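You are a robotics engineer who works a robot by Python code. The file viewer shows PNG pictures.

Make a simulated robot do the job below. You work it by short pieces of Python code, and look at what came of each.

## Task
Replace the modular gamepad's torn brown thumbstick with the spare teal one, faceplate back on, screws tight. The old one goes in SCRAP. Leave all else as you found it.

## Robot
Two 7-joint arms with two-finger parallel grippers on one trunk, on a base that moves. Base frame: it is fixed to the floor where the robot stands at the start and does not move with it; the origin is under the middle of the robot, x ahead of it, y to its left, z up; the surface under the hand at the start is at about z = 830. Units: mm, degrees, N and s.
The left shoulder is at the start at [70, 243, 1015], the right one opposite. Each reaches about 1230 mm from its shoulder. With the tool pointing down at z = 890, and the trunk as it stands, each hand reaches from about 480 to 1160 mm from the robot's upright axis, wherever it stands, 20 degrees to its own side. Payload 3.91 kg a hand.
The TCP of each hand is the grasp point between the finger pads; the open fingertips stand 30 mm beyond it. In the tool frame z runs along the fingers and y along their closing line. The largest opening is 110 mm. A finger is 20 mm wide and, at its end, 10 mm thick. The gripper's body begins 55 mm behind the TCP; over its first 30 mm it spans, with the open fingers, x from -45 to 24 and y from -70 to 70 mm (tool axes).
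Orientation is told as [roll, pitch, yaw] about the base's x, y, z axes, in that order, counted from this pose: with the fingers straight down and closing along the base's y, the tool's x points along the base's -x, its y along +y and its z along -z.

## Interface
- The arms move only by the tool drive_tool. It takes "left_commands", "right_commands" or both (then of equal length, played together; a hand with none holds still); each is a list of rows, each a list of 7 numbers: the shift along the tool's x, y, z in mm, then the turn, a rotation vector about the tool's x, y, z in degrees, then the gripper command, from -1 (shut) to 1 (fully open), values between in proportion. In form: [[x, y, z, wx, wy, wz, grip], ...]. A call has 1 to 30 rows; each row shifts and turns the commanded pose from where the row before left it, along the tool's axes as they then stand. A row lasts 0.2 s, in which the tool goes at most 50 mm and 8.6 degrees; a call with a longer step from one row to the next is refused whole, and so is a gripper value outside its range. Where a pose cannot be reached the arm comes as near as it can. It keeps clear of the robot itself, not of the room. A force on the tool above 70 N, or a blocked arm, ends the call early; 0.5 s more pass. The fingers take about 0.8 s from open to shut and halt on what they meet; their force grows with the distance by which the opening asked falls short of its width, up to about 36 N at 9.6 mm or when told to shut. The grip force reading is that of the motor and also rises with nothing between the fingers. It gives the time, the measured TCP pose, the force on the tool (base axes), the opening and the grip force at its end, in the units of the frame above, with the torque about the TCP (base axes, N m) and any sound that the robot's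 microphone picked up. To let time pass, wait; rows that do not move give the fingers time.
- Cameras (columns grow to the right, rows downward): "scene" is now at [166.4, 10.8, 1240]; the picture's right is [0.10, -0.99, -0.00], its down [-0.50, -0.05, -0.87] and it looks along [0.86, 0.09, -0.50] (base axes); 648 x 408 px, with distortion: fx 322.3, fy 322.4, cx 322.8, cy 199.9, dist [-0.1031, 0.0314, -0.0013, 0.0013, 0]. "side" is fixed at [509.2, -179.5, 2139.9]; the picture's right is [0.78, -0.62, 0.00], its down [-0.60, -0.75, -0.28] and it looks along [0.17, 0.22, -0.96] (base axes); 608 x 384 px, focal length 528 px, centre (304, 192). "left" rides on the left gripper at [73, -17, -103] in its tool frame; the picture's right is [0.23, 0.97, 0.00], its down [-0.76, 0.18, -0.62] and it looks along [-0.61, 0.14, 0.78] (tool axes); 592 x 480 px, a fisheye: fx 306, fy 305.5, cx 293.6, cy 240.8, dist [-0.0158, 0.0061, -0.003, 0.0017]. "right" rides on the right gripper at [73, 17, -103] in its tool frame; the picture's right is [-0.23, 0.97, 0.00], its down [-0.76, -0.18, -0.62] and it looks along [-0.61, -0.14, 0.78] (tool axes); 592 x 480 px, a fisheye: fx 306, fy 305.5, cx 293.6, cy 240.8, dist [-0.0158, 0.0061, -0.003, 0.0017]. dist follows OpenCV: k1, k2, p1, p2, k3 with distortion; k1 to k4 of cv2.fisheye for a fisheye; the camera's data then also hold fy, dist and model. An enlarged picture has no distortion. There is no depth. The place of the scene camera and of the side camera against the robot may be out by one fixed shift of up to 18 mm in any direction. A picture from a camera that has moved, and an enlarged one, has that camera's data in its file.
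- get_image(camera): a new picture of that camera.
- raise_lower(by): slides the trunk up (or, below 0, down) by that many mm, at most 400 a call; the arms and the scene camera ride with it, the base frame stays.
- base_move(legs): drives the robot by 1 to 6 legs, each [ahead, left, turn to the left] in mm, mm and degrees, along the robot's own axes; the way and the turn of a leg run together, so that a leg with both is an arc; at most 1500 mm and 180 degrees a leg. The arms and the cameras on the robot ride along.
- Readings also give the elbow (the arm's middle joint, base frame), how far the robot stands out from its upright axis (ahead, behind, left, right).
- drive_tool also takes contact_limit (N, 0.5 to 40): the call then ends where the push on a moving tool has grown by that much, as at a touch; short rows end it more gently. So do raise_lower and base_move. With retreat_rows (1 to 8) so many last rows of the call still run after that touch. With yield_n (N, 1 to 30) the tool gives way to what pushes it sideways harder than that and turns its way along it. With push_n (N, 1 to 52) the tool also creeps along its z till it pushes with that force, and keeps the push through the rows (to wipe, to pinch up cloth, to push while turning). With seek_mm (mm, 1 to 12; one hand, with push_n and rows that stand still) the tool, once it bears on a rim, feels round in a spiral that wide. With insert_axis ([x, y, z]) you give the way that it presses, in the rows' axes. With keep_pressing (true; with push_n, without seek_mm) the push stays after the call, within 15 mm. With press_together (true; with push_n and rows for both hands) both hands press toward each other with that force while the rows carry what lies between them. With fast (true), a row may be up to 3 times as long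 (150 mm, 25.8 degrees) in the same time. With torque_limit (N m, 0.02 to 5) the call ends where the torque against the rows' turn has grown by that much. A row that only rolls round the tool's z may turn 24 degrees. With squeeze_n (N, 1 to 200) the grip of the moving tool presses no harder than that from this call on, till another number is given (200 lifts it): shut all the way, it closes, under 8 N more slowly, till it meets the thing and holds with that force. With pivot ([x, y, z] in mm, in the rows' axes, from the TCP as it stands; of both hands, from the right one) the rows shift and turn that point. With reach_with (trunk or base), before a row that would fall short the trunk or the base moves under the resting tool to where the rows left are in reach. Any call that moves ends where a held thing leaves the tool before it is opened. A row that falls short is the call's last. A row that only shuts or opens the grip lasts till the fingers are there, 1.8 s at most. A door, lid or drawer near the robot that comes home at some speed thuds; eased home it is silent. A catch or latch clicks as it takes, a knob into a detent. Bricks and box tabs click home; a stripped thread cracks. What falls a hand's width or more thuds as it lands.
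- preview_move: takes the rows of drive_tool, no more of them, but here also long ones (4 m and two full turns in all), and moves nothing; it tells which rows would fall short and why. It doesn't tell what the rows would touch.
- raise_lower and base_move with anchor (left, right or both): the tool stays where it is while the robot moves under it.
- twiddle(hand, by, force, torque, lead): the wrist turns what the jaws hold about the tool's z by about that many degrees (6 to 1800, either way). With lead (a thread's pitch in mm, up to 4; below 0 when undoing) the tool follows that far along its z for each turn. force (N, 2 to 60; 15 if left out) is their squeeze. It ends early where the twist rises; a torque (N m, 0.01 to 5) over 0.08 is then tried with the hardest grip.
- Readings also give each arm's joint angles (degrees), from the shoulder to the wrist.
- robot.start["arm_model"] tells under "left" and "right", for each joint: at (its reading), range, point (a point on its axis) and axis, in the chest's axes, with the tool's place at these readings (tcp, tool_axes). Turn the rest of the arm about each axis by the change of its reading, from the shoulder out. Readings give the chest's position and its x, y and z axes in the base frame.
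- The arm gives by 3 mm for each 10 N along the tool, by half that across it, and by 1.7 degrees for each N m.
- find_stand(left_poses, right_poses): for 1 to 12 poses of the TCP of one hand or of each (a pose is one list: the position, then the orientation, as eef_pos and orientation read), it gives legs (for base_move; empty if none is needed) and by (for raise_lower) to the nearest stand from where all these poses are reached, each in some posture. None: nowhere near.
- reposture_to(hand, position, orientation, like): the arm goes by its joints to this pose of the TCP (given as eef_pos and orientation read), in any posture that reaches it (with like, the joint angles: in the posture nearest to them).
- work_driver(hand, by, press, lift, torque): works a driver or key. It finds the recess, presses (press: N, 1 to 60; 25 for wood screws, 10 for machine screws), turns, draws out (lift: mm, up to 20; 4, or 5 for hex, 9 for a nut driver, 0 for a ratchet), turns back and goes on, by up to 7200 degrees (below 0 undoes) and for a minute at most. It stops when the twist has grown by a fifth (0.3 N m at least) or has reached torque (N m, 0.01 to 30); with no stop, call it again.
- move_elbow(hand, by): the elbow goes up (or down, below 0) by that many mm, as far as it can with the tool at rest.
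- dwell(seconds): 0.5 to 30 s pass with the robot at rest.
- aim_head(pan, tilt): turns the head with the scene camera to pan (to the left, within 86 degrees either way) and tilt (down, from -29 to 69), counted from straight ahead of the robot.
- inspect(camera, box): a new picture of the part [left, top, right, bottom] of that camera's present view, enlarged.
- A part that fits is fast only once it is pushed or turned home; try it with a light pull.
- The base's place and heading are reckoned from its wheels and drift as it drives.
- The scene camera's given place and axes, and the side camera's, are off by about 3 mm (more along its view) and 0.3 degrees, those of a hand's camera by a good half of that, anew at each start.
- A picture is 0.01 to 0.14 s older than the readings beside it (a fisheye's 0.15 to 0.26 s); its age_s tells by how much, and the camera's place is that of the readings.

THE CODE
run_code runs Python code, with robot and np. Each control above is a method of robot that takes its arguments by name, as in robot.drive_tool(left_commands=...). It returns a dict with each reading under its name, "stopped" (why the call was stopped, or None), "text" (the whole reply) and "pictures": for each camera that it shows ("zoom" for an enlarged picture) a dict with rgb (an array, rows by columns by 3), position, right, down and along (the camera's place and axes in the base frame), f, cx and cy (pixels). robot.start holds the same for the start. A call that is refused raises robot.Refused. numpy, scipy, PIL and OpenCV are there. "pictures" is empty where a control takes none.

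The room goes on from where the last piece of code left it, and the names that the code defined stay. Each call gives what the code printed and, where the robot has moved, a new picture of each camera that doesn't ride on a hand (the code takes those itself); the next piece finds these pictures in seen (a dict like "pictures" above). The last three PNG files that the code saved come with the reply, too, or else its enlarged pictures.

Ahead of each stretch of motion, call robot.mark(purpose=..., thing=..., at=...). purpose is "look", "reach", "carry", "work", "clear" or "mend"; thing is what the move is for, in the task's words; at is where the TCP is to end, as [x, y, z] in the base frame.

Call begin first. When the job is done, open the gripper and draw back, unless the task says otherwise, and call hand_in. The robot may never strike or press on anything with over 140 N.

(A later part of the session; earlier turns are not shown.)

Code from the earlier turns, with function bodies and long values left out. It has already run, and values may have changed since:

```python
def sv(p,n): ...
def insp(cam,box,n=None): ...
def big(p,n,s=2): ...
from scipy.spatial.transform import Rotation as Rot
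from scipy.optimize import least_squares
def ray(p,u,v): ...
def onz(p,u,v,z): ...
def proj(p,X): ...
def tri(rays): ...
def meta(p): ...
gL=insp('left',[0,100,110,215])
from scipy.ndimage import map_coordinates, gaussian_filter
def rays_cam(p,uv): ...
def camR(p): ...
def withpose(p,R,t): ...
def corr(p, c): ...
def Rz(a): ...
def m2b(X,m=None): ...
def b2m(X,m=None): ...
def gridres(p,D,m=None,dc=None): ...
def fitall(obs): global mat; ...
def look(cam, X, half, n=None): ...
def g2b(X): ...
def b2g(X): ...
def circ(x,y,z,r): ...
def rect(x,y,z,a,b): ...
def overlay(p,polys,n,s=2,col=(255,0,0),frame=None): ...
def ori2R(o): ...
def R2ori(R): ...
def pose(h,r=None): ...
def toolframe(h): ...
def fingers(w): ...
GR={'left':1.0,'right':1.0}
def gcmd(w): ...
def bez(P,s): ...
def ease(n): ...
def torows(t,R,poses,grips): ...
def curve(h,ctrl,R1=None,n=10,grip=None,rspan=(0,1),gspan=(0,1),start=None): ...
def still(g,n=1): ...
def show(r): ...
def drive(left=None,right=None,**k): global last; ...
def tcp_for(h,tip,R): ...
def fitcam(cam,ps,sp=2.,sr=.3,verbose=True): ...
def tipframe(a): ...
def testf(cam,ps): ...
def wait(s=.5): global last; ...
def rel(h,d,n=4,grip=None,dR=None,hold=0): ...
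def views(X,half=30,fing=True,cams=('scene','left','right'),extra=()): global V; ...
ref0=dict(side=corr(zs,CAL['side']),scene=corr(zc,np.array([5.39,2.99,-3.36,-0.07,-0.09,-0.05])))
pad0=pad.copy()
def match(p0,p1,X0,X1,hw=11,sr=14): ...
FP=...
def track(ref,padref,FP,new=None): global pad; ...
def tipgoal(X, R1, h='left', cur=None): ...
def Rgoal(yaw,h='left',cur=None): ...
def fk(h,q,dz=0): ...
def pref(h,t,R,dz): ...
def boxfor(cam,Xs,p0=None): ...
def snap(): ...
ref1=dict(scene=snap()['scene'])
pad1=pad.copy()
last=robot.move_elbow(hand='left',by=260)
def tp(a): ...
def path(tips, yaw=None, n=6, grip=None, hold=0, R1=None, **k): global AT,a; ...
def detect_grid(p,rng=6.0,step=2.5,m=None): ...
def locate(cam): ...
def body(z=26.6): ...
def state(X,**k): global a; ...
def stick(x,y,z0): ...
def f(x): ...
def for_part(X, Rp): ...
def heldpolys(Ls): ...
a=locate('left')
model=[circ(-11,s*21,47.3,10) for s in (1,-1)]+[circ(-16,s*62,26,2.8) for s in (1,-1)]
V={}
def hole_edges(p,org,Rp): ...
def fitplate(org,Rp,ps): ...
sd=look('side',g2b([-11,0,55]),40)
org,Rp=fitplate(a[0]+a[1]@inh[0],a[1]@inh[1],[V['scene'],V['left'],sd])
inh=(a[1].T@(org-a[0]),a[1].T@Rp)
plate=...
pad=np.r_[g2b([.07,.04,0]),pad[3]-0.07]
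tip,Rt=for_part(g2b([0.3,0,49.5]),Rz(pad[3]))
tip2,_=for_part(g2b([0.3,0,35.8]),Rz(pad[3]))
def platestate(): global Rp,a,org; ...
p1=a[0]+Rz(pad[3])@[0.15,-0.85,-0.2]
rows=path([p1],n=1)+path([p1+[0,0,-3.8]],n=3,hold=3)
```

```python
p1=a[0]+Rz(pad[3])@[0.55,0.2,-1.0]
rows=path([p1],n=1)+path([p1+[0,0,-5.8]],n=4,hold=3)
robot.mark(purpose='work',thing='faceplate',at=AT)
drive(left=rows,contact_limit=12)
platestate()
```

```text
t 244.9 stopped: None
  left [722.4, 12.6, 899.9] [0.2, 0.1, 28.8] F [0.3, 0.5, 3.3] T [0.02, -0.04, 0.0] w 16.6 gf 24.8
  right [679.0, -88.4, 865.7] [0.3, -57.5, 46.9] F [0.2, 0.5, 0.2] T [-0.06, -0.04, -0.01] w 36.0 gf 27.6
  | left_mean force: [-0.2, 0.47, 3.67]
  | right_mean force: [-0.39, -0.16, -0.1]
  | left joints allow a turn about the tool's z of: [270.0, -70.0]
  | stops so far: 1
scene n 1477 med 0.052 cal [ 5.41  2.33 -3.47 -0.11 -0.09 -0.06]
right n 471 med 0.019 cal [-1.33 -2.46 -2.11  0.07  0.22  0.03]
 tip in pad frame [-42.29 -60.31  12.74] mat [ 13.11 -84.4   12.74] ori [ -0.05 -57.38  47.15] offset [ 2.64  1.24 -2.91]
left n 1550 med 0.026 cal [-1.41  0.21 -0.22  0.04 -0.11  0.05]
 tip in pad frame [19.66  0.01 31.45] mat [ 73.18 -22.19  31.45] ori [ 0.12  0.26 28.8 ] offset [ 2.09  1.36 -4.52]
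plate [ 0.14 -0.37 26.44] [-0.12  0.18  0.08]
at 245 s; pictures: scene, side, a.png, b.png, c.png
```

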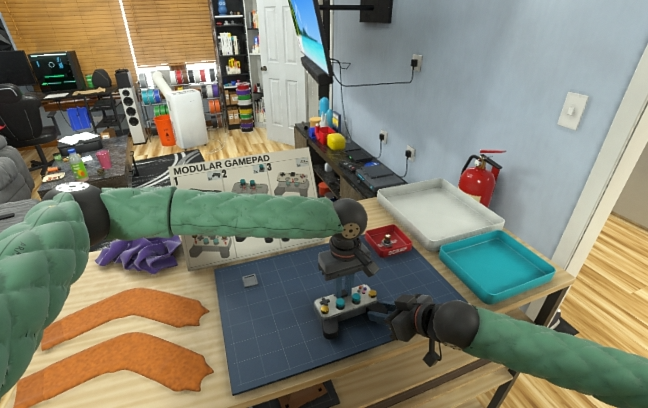

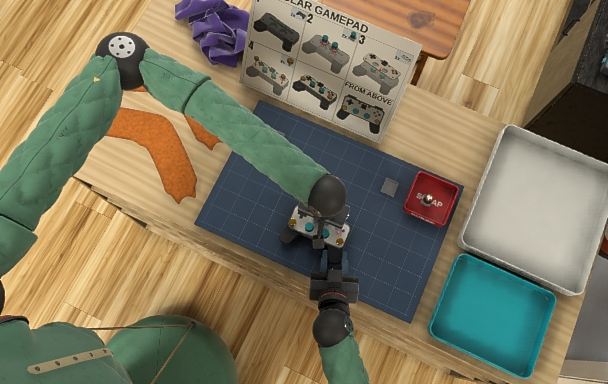

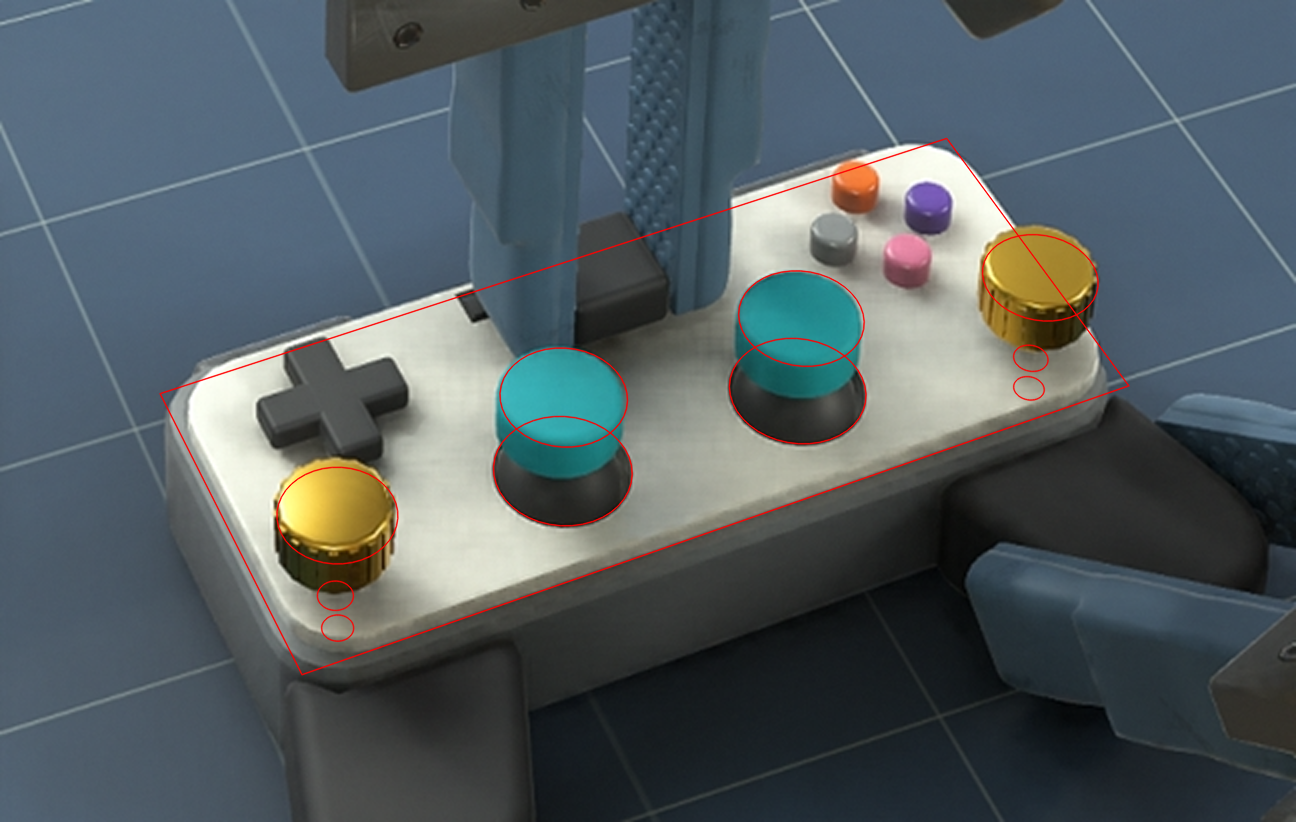

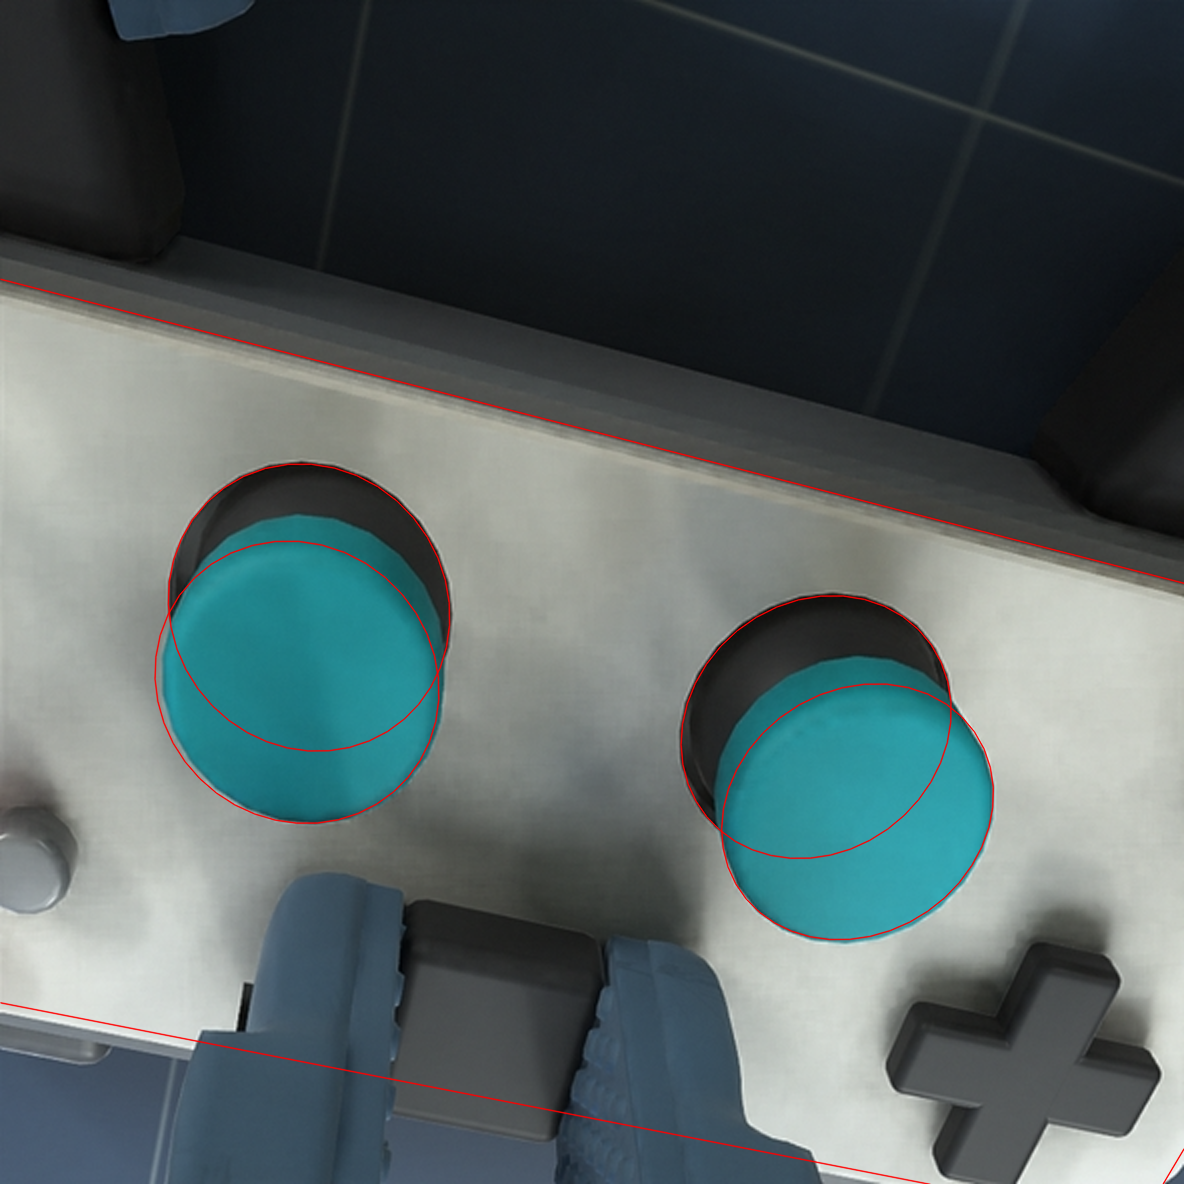

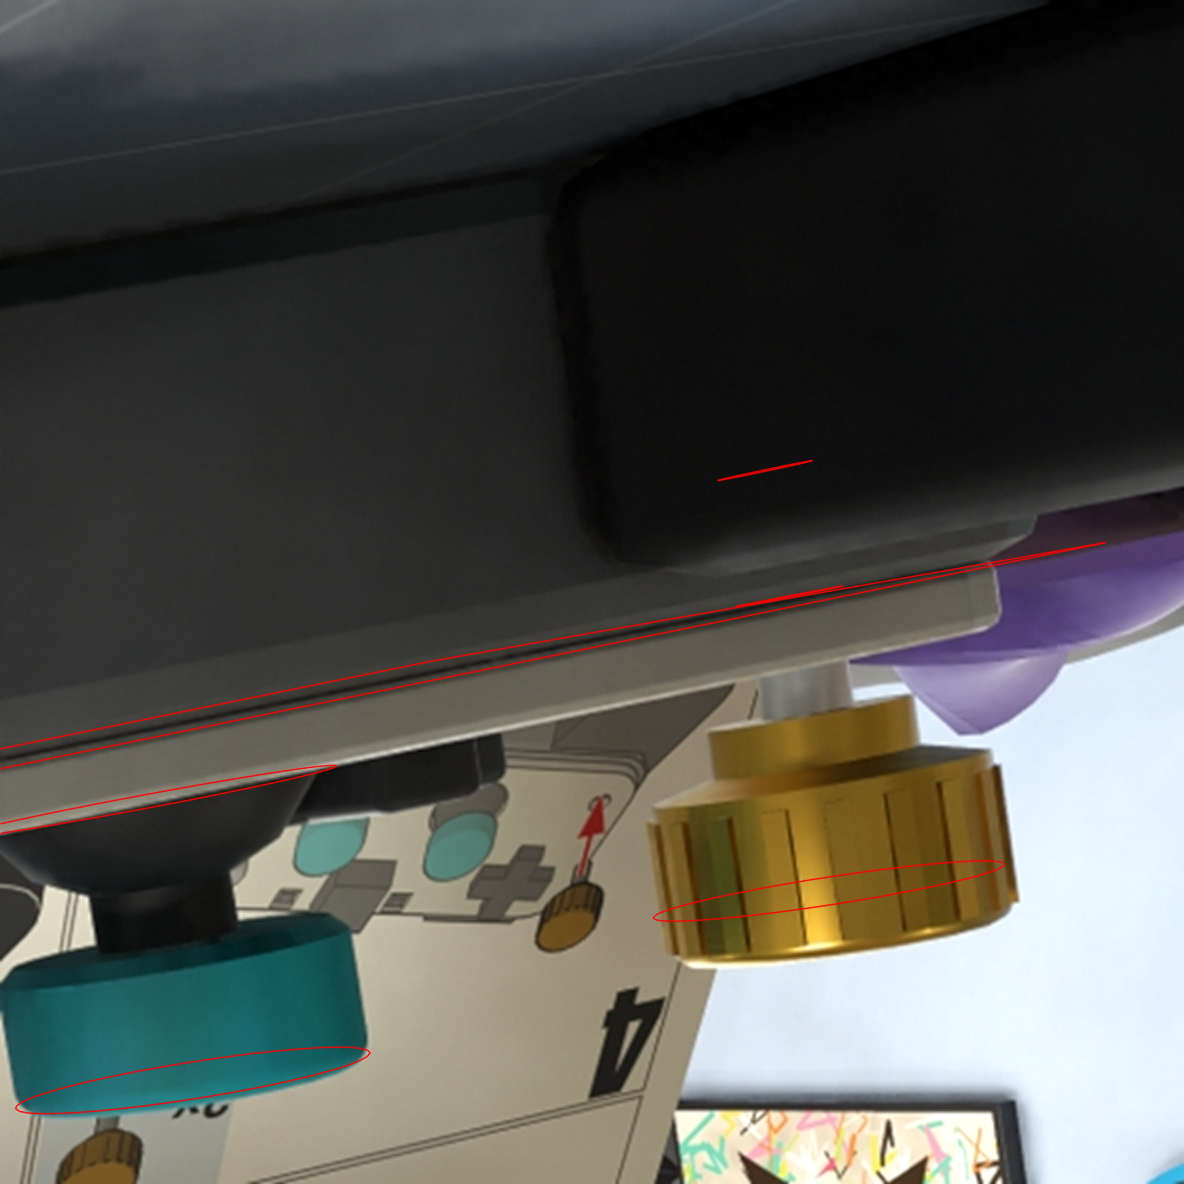

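```python
rows=path([a[0]+Rz(pad[3])@[-0.1,0.6,-2.5]],n=2,hold=3)
drive(left=rows,contact_limit=15)
platestate()
o,R_=fitplate(org,Rp,[V['scene'],V['left'],look('side',g2b([-11,0,30]),40)]); print('now',b2g(o))
o,R_=fitplate(m2b([0,0,26],pad0),Rz(pad0[3]),[ref0['scene'],ref0['side'],corr(gL,np.array([-1.61,-0.78,-0.62,0.04,-0.11,0.13]))]); print('start',b2m(o,pad0))
big(V['right'],'c.png')
```

```text
t 246.1 stopped: None
  left [722.4, 12.7, 899.8] [0.1, 0.2, 28.8] F [-1.4, -1.5, 10.3] T [0.02, -0.02, -0.03] w 16.6 gf 25.0
  right [679.0, -88.4, 865.8] [0.3, -57.5, 46.9] F [-0.1, 0.3, 0.7] T [-0.04, -0.05, 0.03] w 35.7 gf 27.9
  | left_mean force: [-0.7, -1.38, 10.11]
  | right_mean force: [-0.04, 0.35, 0.46]
  | left joints allow a turn about the tool's z of: [270.0, -70.0]
  | stops so far: 1
scene n 1477 med 0.051 cal [ 5.45  2.38 -3.44 -0.12 -0.09 -0.06]
right n 508 med 0.016 cal [-1.34 -2.48 -2.09  0.08  0.24  0.04]
 tip in pad frame [-42.33 -60.32  12.76] mat [ 13.08 -84.4   12.76] ori [ -0.01 -57.4   47.15] offset [ 2.61  1.22 -2.99]
left n 1548 med 0.026 cal [-1.4   0.18 -0.22  0.03 -0.1   0.05]
 tip in pad frame [19.68  0.02 31.42] mat [ 73.2  -22.19  31.42] ori [ 0.1   0.26 28.78] offset [ 2.12  1.34 -4.44]
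plate [ 0.16 -0.36 26.42] [-0.14  0.18  0.06]
fit [ 0.06  0.05 -0.3  -0.03 11.12] [63, 56, 48] 0.04886488772663
now [ 0.24 -0.35 26.12]
fit [ 0.2   0.08 -0.06  0.05 11.1 ] [73, 72, 68] 0.09234537822830724
start [ 0.21 -0.02 25.94]
at 246 s; pictures: scene, side, a.png, b.png, c.png
```

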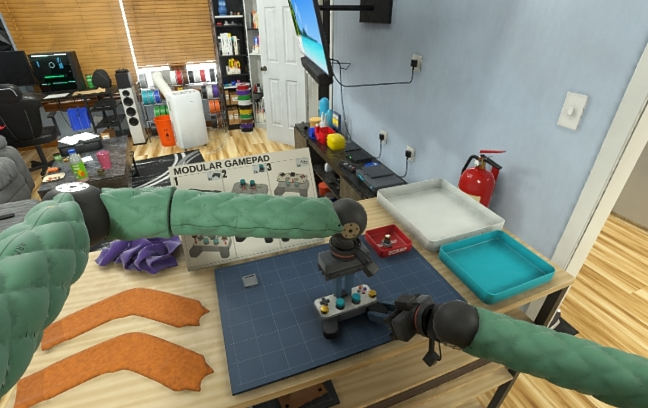

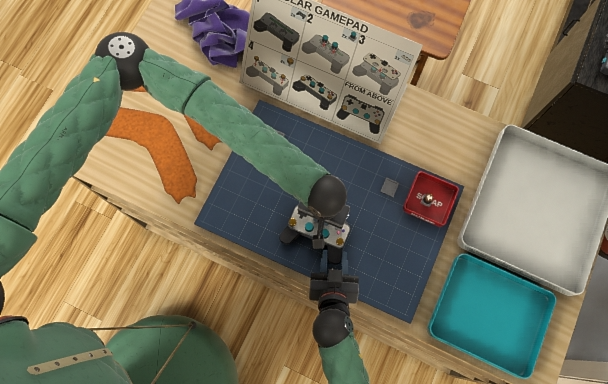

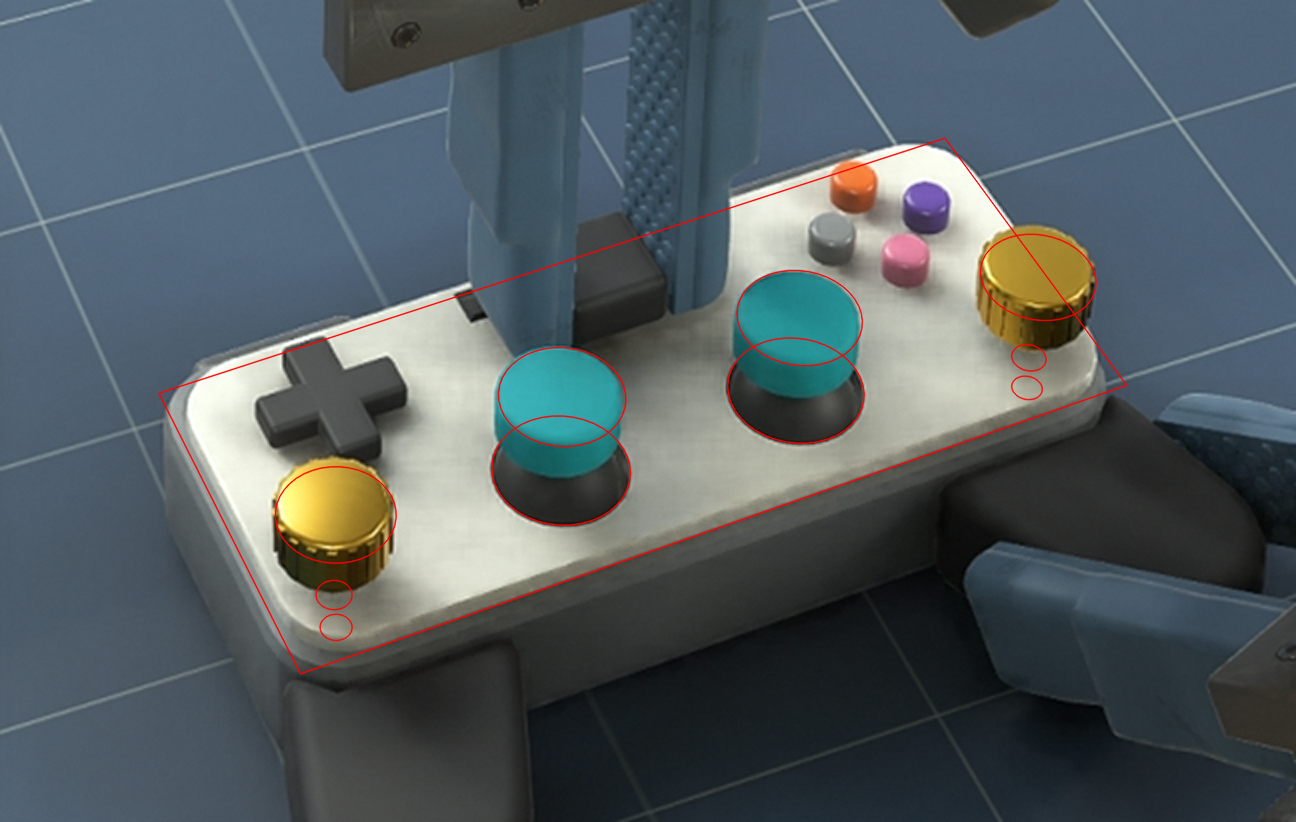

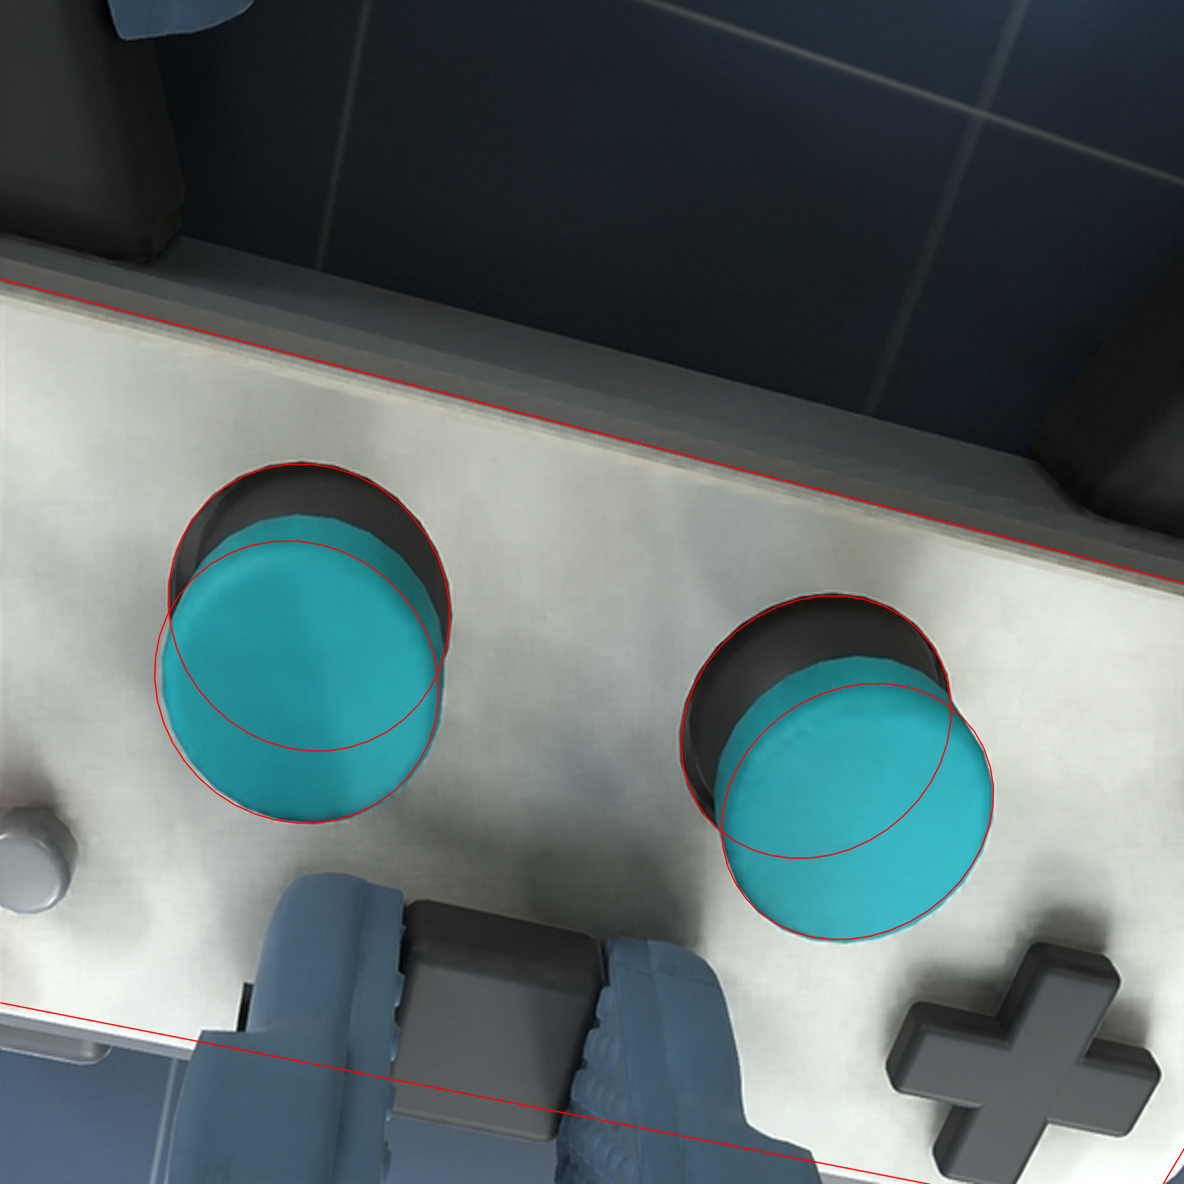

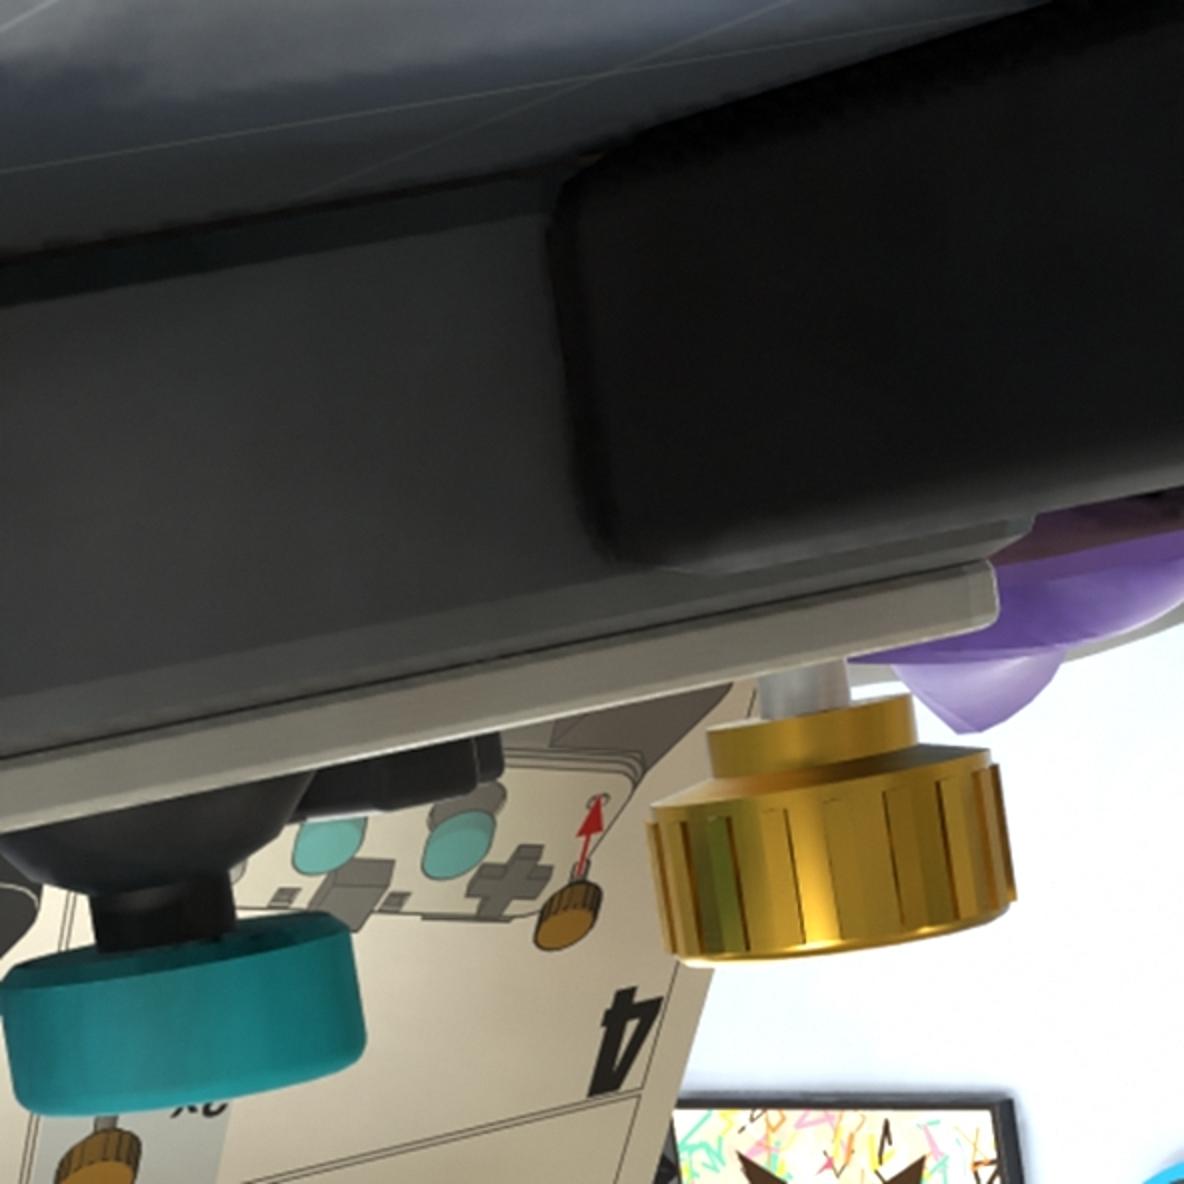

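```python
g=gcmd(27.5)
robot.mark(purpose='clear',thing='faceplate',at=list(pose('left')[0]))
a_=a; rows=path([a[0]+[0,0,3.0]],n=2); a=a_
drive(left=rows+still(g,1)); GR['left']=g
T=g2b([-16,62,54])
rows=path([a[0]+[0,0,45],a[0]+[0,0,45],T+[0,0,25],T],75,n=11,rspan=(.15,1),hold=3)
robot.mark(purpose='reach',thing='left screw',at=AT)
drive(left=rows); print(last['left_elbow'],last['left_joint angles'])
model=[circ(-16,s*62,z,9.3) for s in(1,-1) for z in (43.6,34.4)]+[circ(-11,s*21,47.3,10) for s in(1,-1)]+[circ(-11,s*21,30,11.1) for s in(1,-1)]
FP2=[X for X in FP if X[2]<45]
def state(X,**k):
    global a
    track(ref1,pad1,FP2); locate('right'); a=locate('left'); views(X,**k)
state([-16,62,42])
```

```text
t 247.0 stopped: None
  left [721.6, 14.1, 898.8] [0.2, 0.1, 28.8] F [0.1, 0.1, -0.2] T [-0.02, -0.02, 0.0] w 27.9 gf 0.0
  right [679.1, -88.4, 865.7] [0.3, -57.5, 46.9] F [-1.0, 0.6, -0.1] T [-0.04, -0.11, 0.09] w 35.7 gf 27.4
  | left joints allow a turn about the tool's z of: [270.0, -70.0]
  | stops so far: 1
t 249.9 stopped: None
  left [660.6, 50.7, 920.6] [-0.1, -0.1, 75.2] F [0.1, -0.7, 0.2] T [0.02, 0.03, -0.02] w 27.9 gf 0.1
  right [679.0, -88.5, 865.8] [0.3, -57.5, 46.9] F [-1.2, -0.1, 0.6] T [-0.14, -0.04, -0.21] w 35.7 gf 27.9
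  | left_mean force: [0.17, -0.01, 0.05]
  | right_mean force: [-1.2, -0.93, 0.11]
  | left joints allow a turn about the tool's z of: [320.0, -20.0]
  | stops so far: 1
[524.2, 531.6, 1176.2] [82.7, 36.3, -95.1, 115.0, 80.1, -83.9, 154.7]
scene n 1444 med 0.051 cal [ 5.55  2.32 -3.43 -0.12 -0.09 -0.05]
pad [707.01   5.05 833.93  28.66] moved [-2.33  1.55  0.    1.86] n [9] res 0.25
right n 529 med 0.019 cal [-1.27 -2.49 -2.11  0.08  0.23  0.03]
 tip in pad frame [-42.69 -60.77  12.77] mat [ 12.93 -84.49  12.77] ori [ -0.05 -57.36  47.14] offset [ 2.52  1.17 -2.98]
left n 1535 med 0.024 cal [-2.8  -1.85 -0.33 -0.04 -0.02  0.07]
 tip in pad frame [-15.42  61.76  52.51] mat [36.21 38.86 52.51] ori [-0.26  0.06 75.2 ] offset [ 3.2   1.11 -4.15]
at 250 s; pictures: scene, side, a.png, b.png, c.png
```

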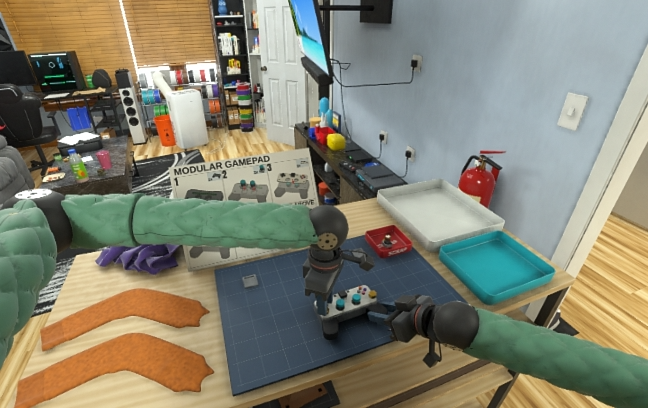

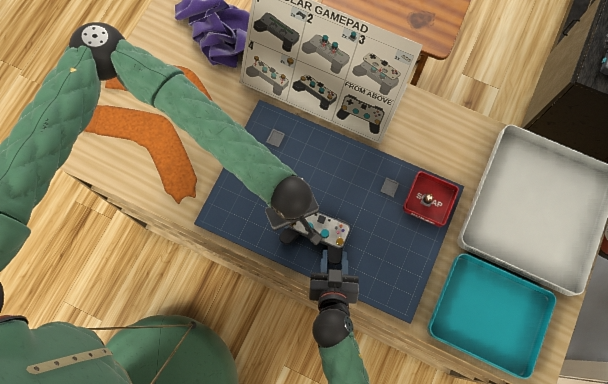

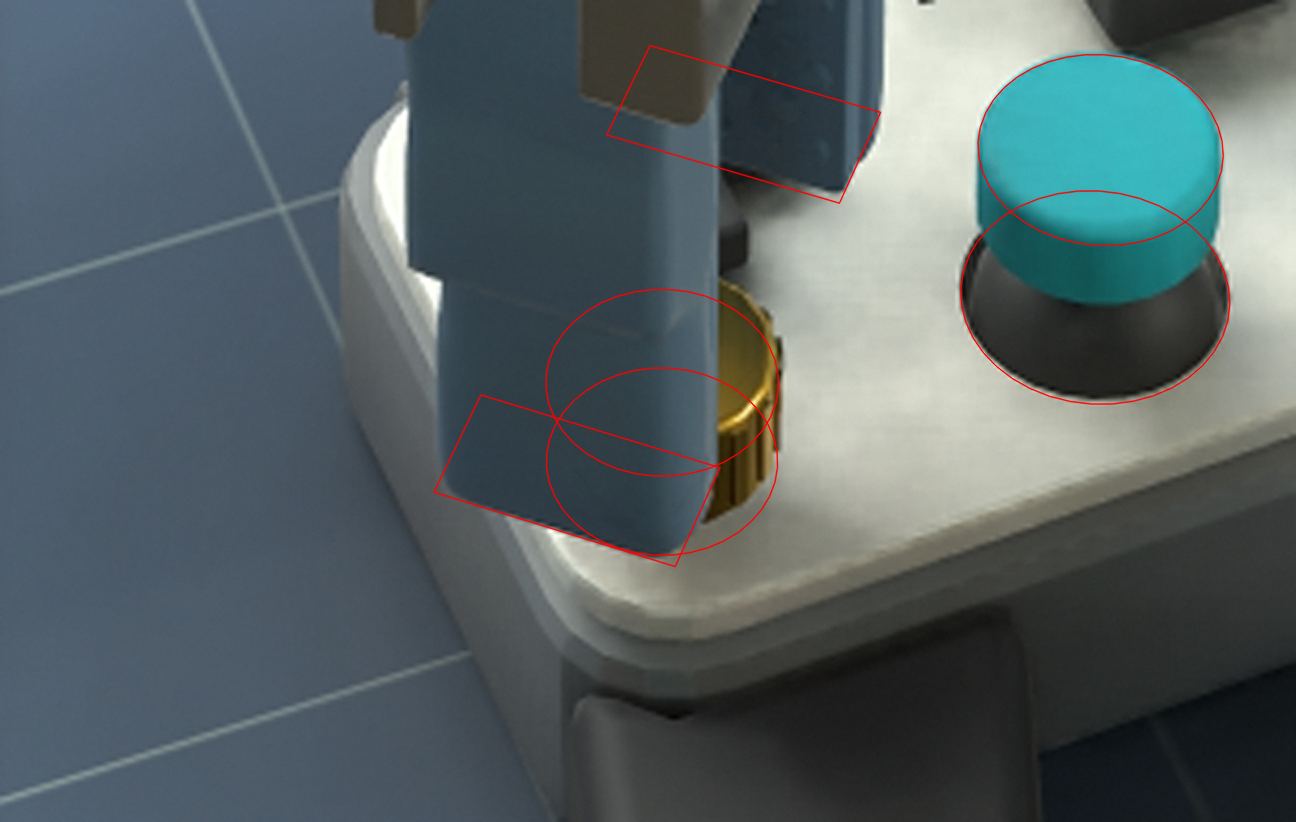

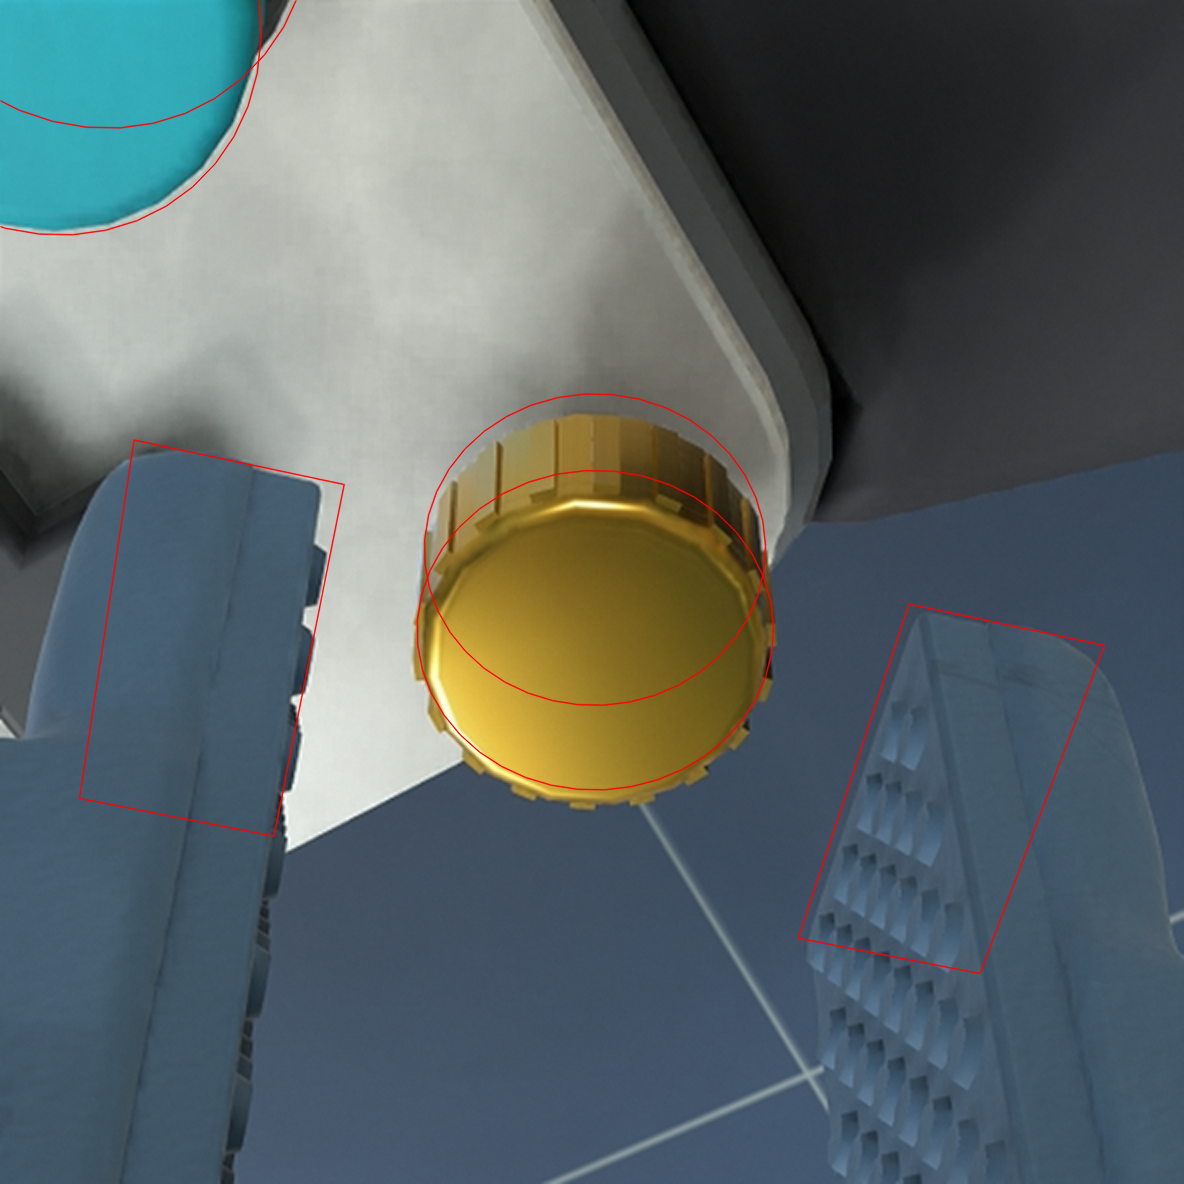

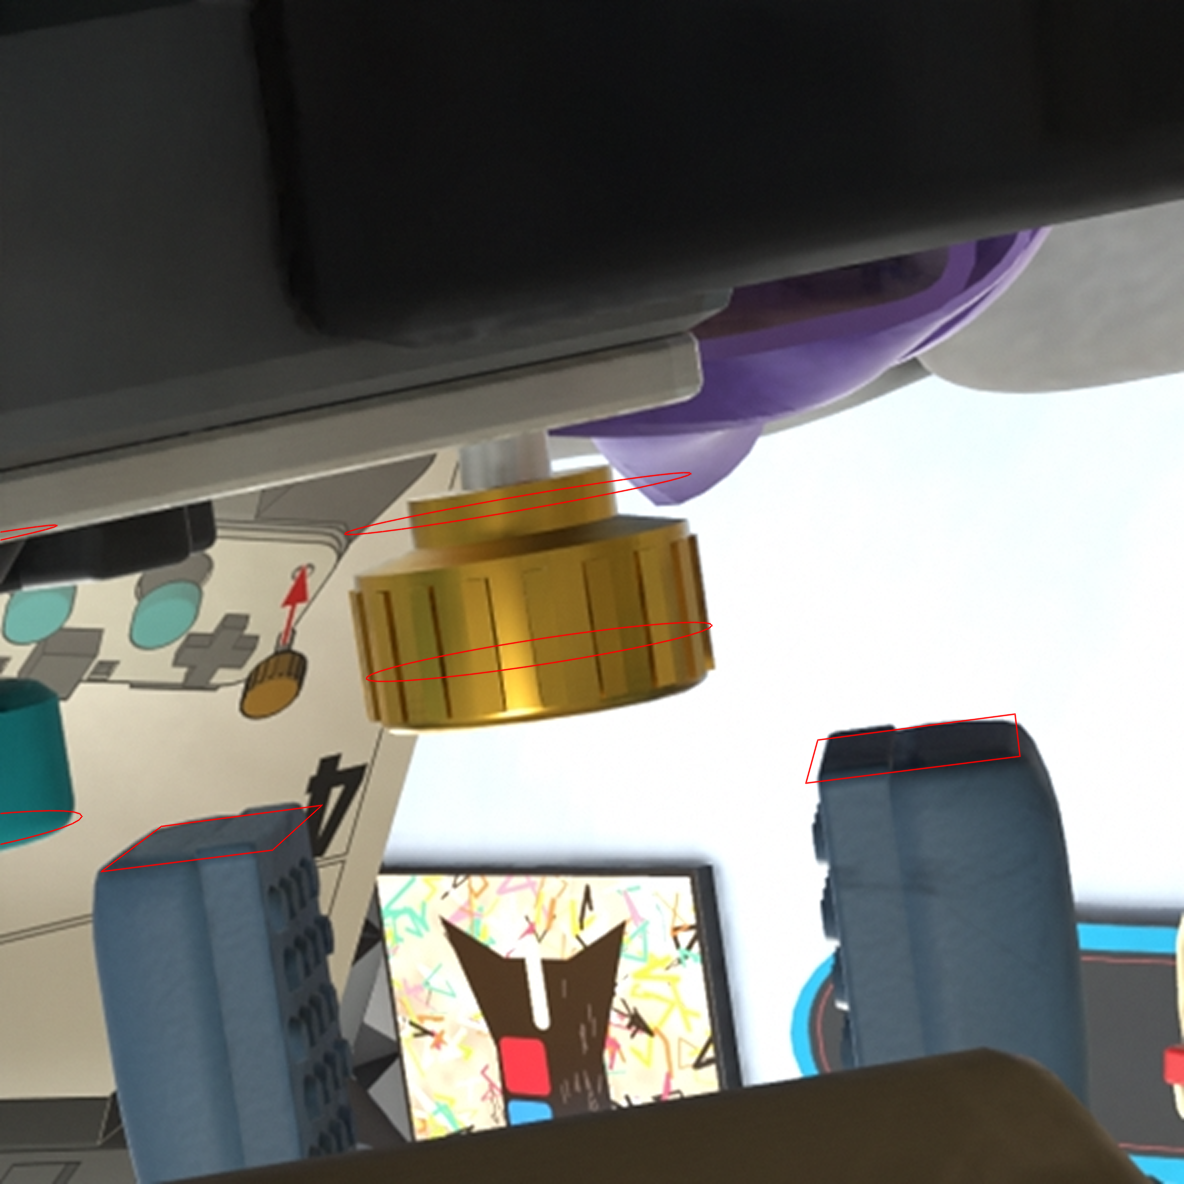

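```python
rows=path([g2b([-15.9,61.8,47]),g2b([-15.9,61.8,38.2])],75,n=4)
def roll(deg,g,n): return [[0,0,0,0,0,deg/n,g]]*n
pv=robot.preview_move(left_commands=rows+roll(240,-1,11))['text']; print(pv)
robot.mark(purpose='reach',thing='left screw',at=AT)
drive(left=rows+still(-1,2),squeeze_n=25); GR['left']=-1
a=locate('left')
if 'every row is in reach' in pv:
    robot.mark(purpose='work',thing='left screw',at=AT)
    drive(left=[[0,0,1.4,0,0,4,-1]]+roll(236,-1,11)+still(-1,2),torque_limit=0.12)
    print(last['left_elbow'],last['left_joint angles'])
state([-16,62,40])
```

```text
every row is in reach
t 252.2 stopped: None
  left [660.8, 51.7, 905.9] [0.1, -0.2, 74.6] F [0.1, -0.5, -0.2] T [0.0, -0.06, 0.03] w 16.0 gf 23.1
  right [679.1, -88.6, 865.8] [0.3, -57.5, 46.9] F [-0.4, -1.2, -0.3] T [-0.12, -0.13, -0.27] w 35.7 gf 28.3
  | left_mean force: [0.16, 0.08, 1.53]
  | right_mean force: [-0.7, -1.49, 0.23]
  | left joints allow a turn about the tool's z of: [320.0, -20.0]
  | stops so far: 1
left n 1292 med 0.028 cal [-2.95 -1.61 -0.67  0.01 -0.07  0.11]
 tip in pad frame [-15.57  62.03  37.96] mat [36.05 39.13 37.96] ori [-0.06 -0.08 74.63] offset [ 2.82  0.2  -4.01]
t 255.1 stopped: None
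  left [659.3, 50.7, 905.4] [-0.1, 0.0, -165.3] F [1.4, -0.9, 4.6] T [-0.04, -0.05, 0.0] w 16.0 gf 23.4
  right [678.2, -87.8, 866.6] [0.2, -57.6, 46.9] F [-0.8, -0.9, 0.7] T [0.03, 0.04, 0.1] w 35.7 gf 27.8
  | left_mean force: [1.04, -2.0, 3.95]
  | right_mean force: [-0.35, -0.47, 0.09]
  | left joints allow a turn about the tool's z of: [80.0, -260.0]
  | stops so far: 1
[532.5, 522.8, 1229.5] [91.0, 34.9, -105.9, 114.8, 83.8, -75.6, -84.7]
scene n 1315 med 0.049 cal [ 5.51  2.21 -3.42 -0.12 -0.09 -0.05]
pad [707.28   4.86 833.93  28.88] moved [-2.06  1.36  0.    2.08] n [5] res 0.18
right n 489 med 0.021 cal [-1.32 -2.45 -2.08  0.08  0.23  0.03]
 tip in pad frame [-42.88 -60.59  12.78] mat [ 13.12 -84.76  12.78] ori [ -0.03 -57.43  47.1 ] offset [ 3.56  0.33 -3.81]
left n 1622 med 0.026 cal [-0.06 -4.09 -3.72 -0.05  0.24 -0.33]
 tip in pad frame [-16.31  61.66  37.28] mat [35.24 38.37 37.28] ori [  -0.13   -0.   -164.75] offset [ 3.93  0.23 -4.19]
at 255 s; pictures: scene, side, a.png, b.png, c.png
```

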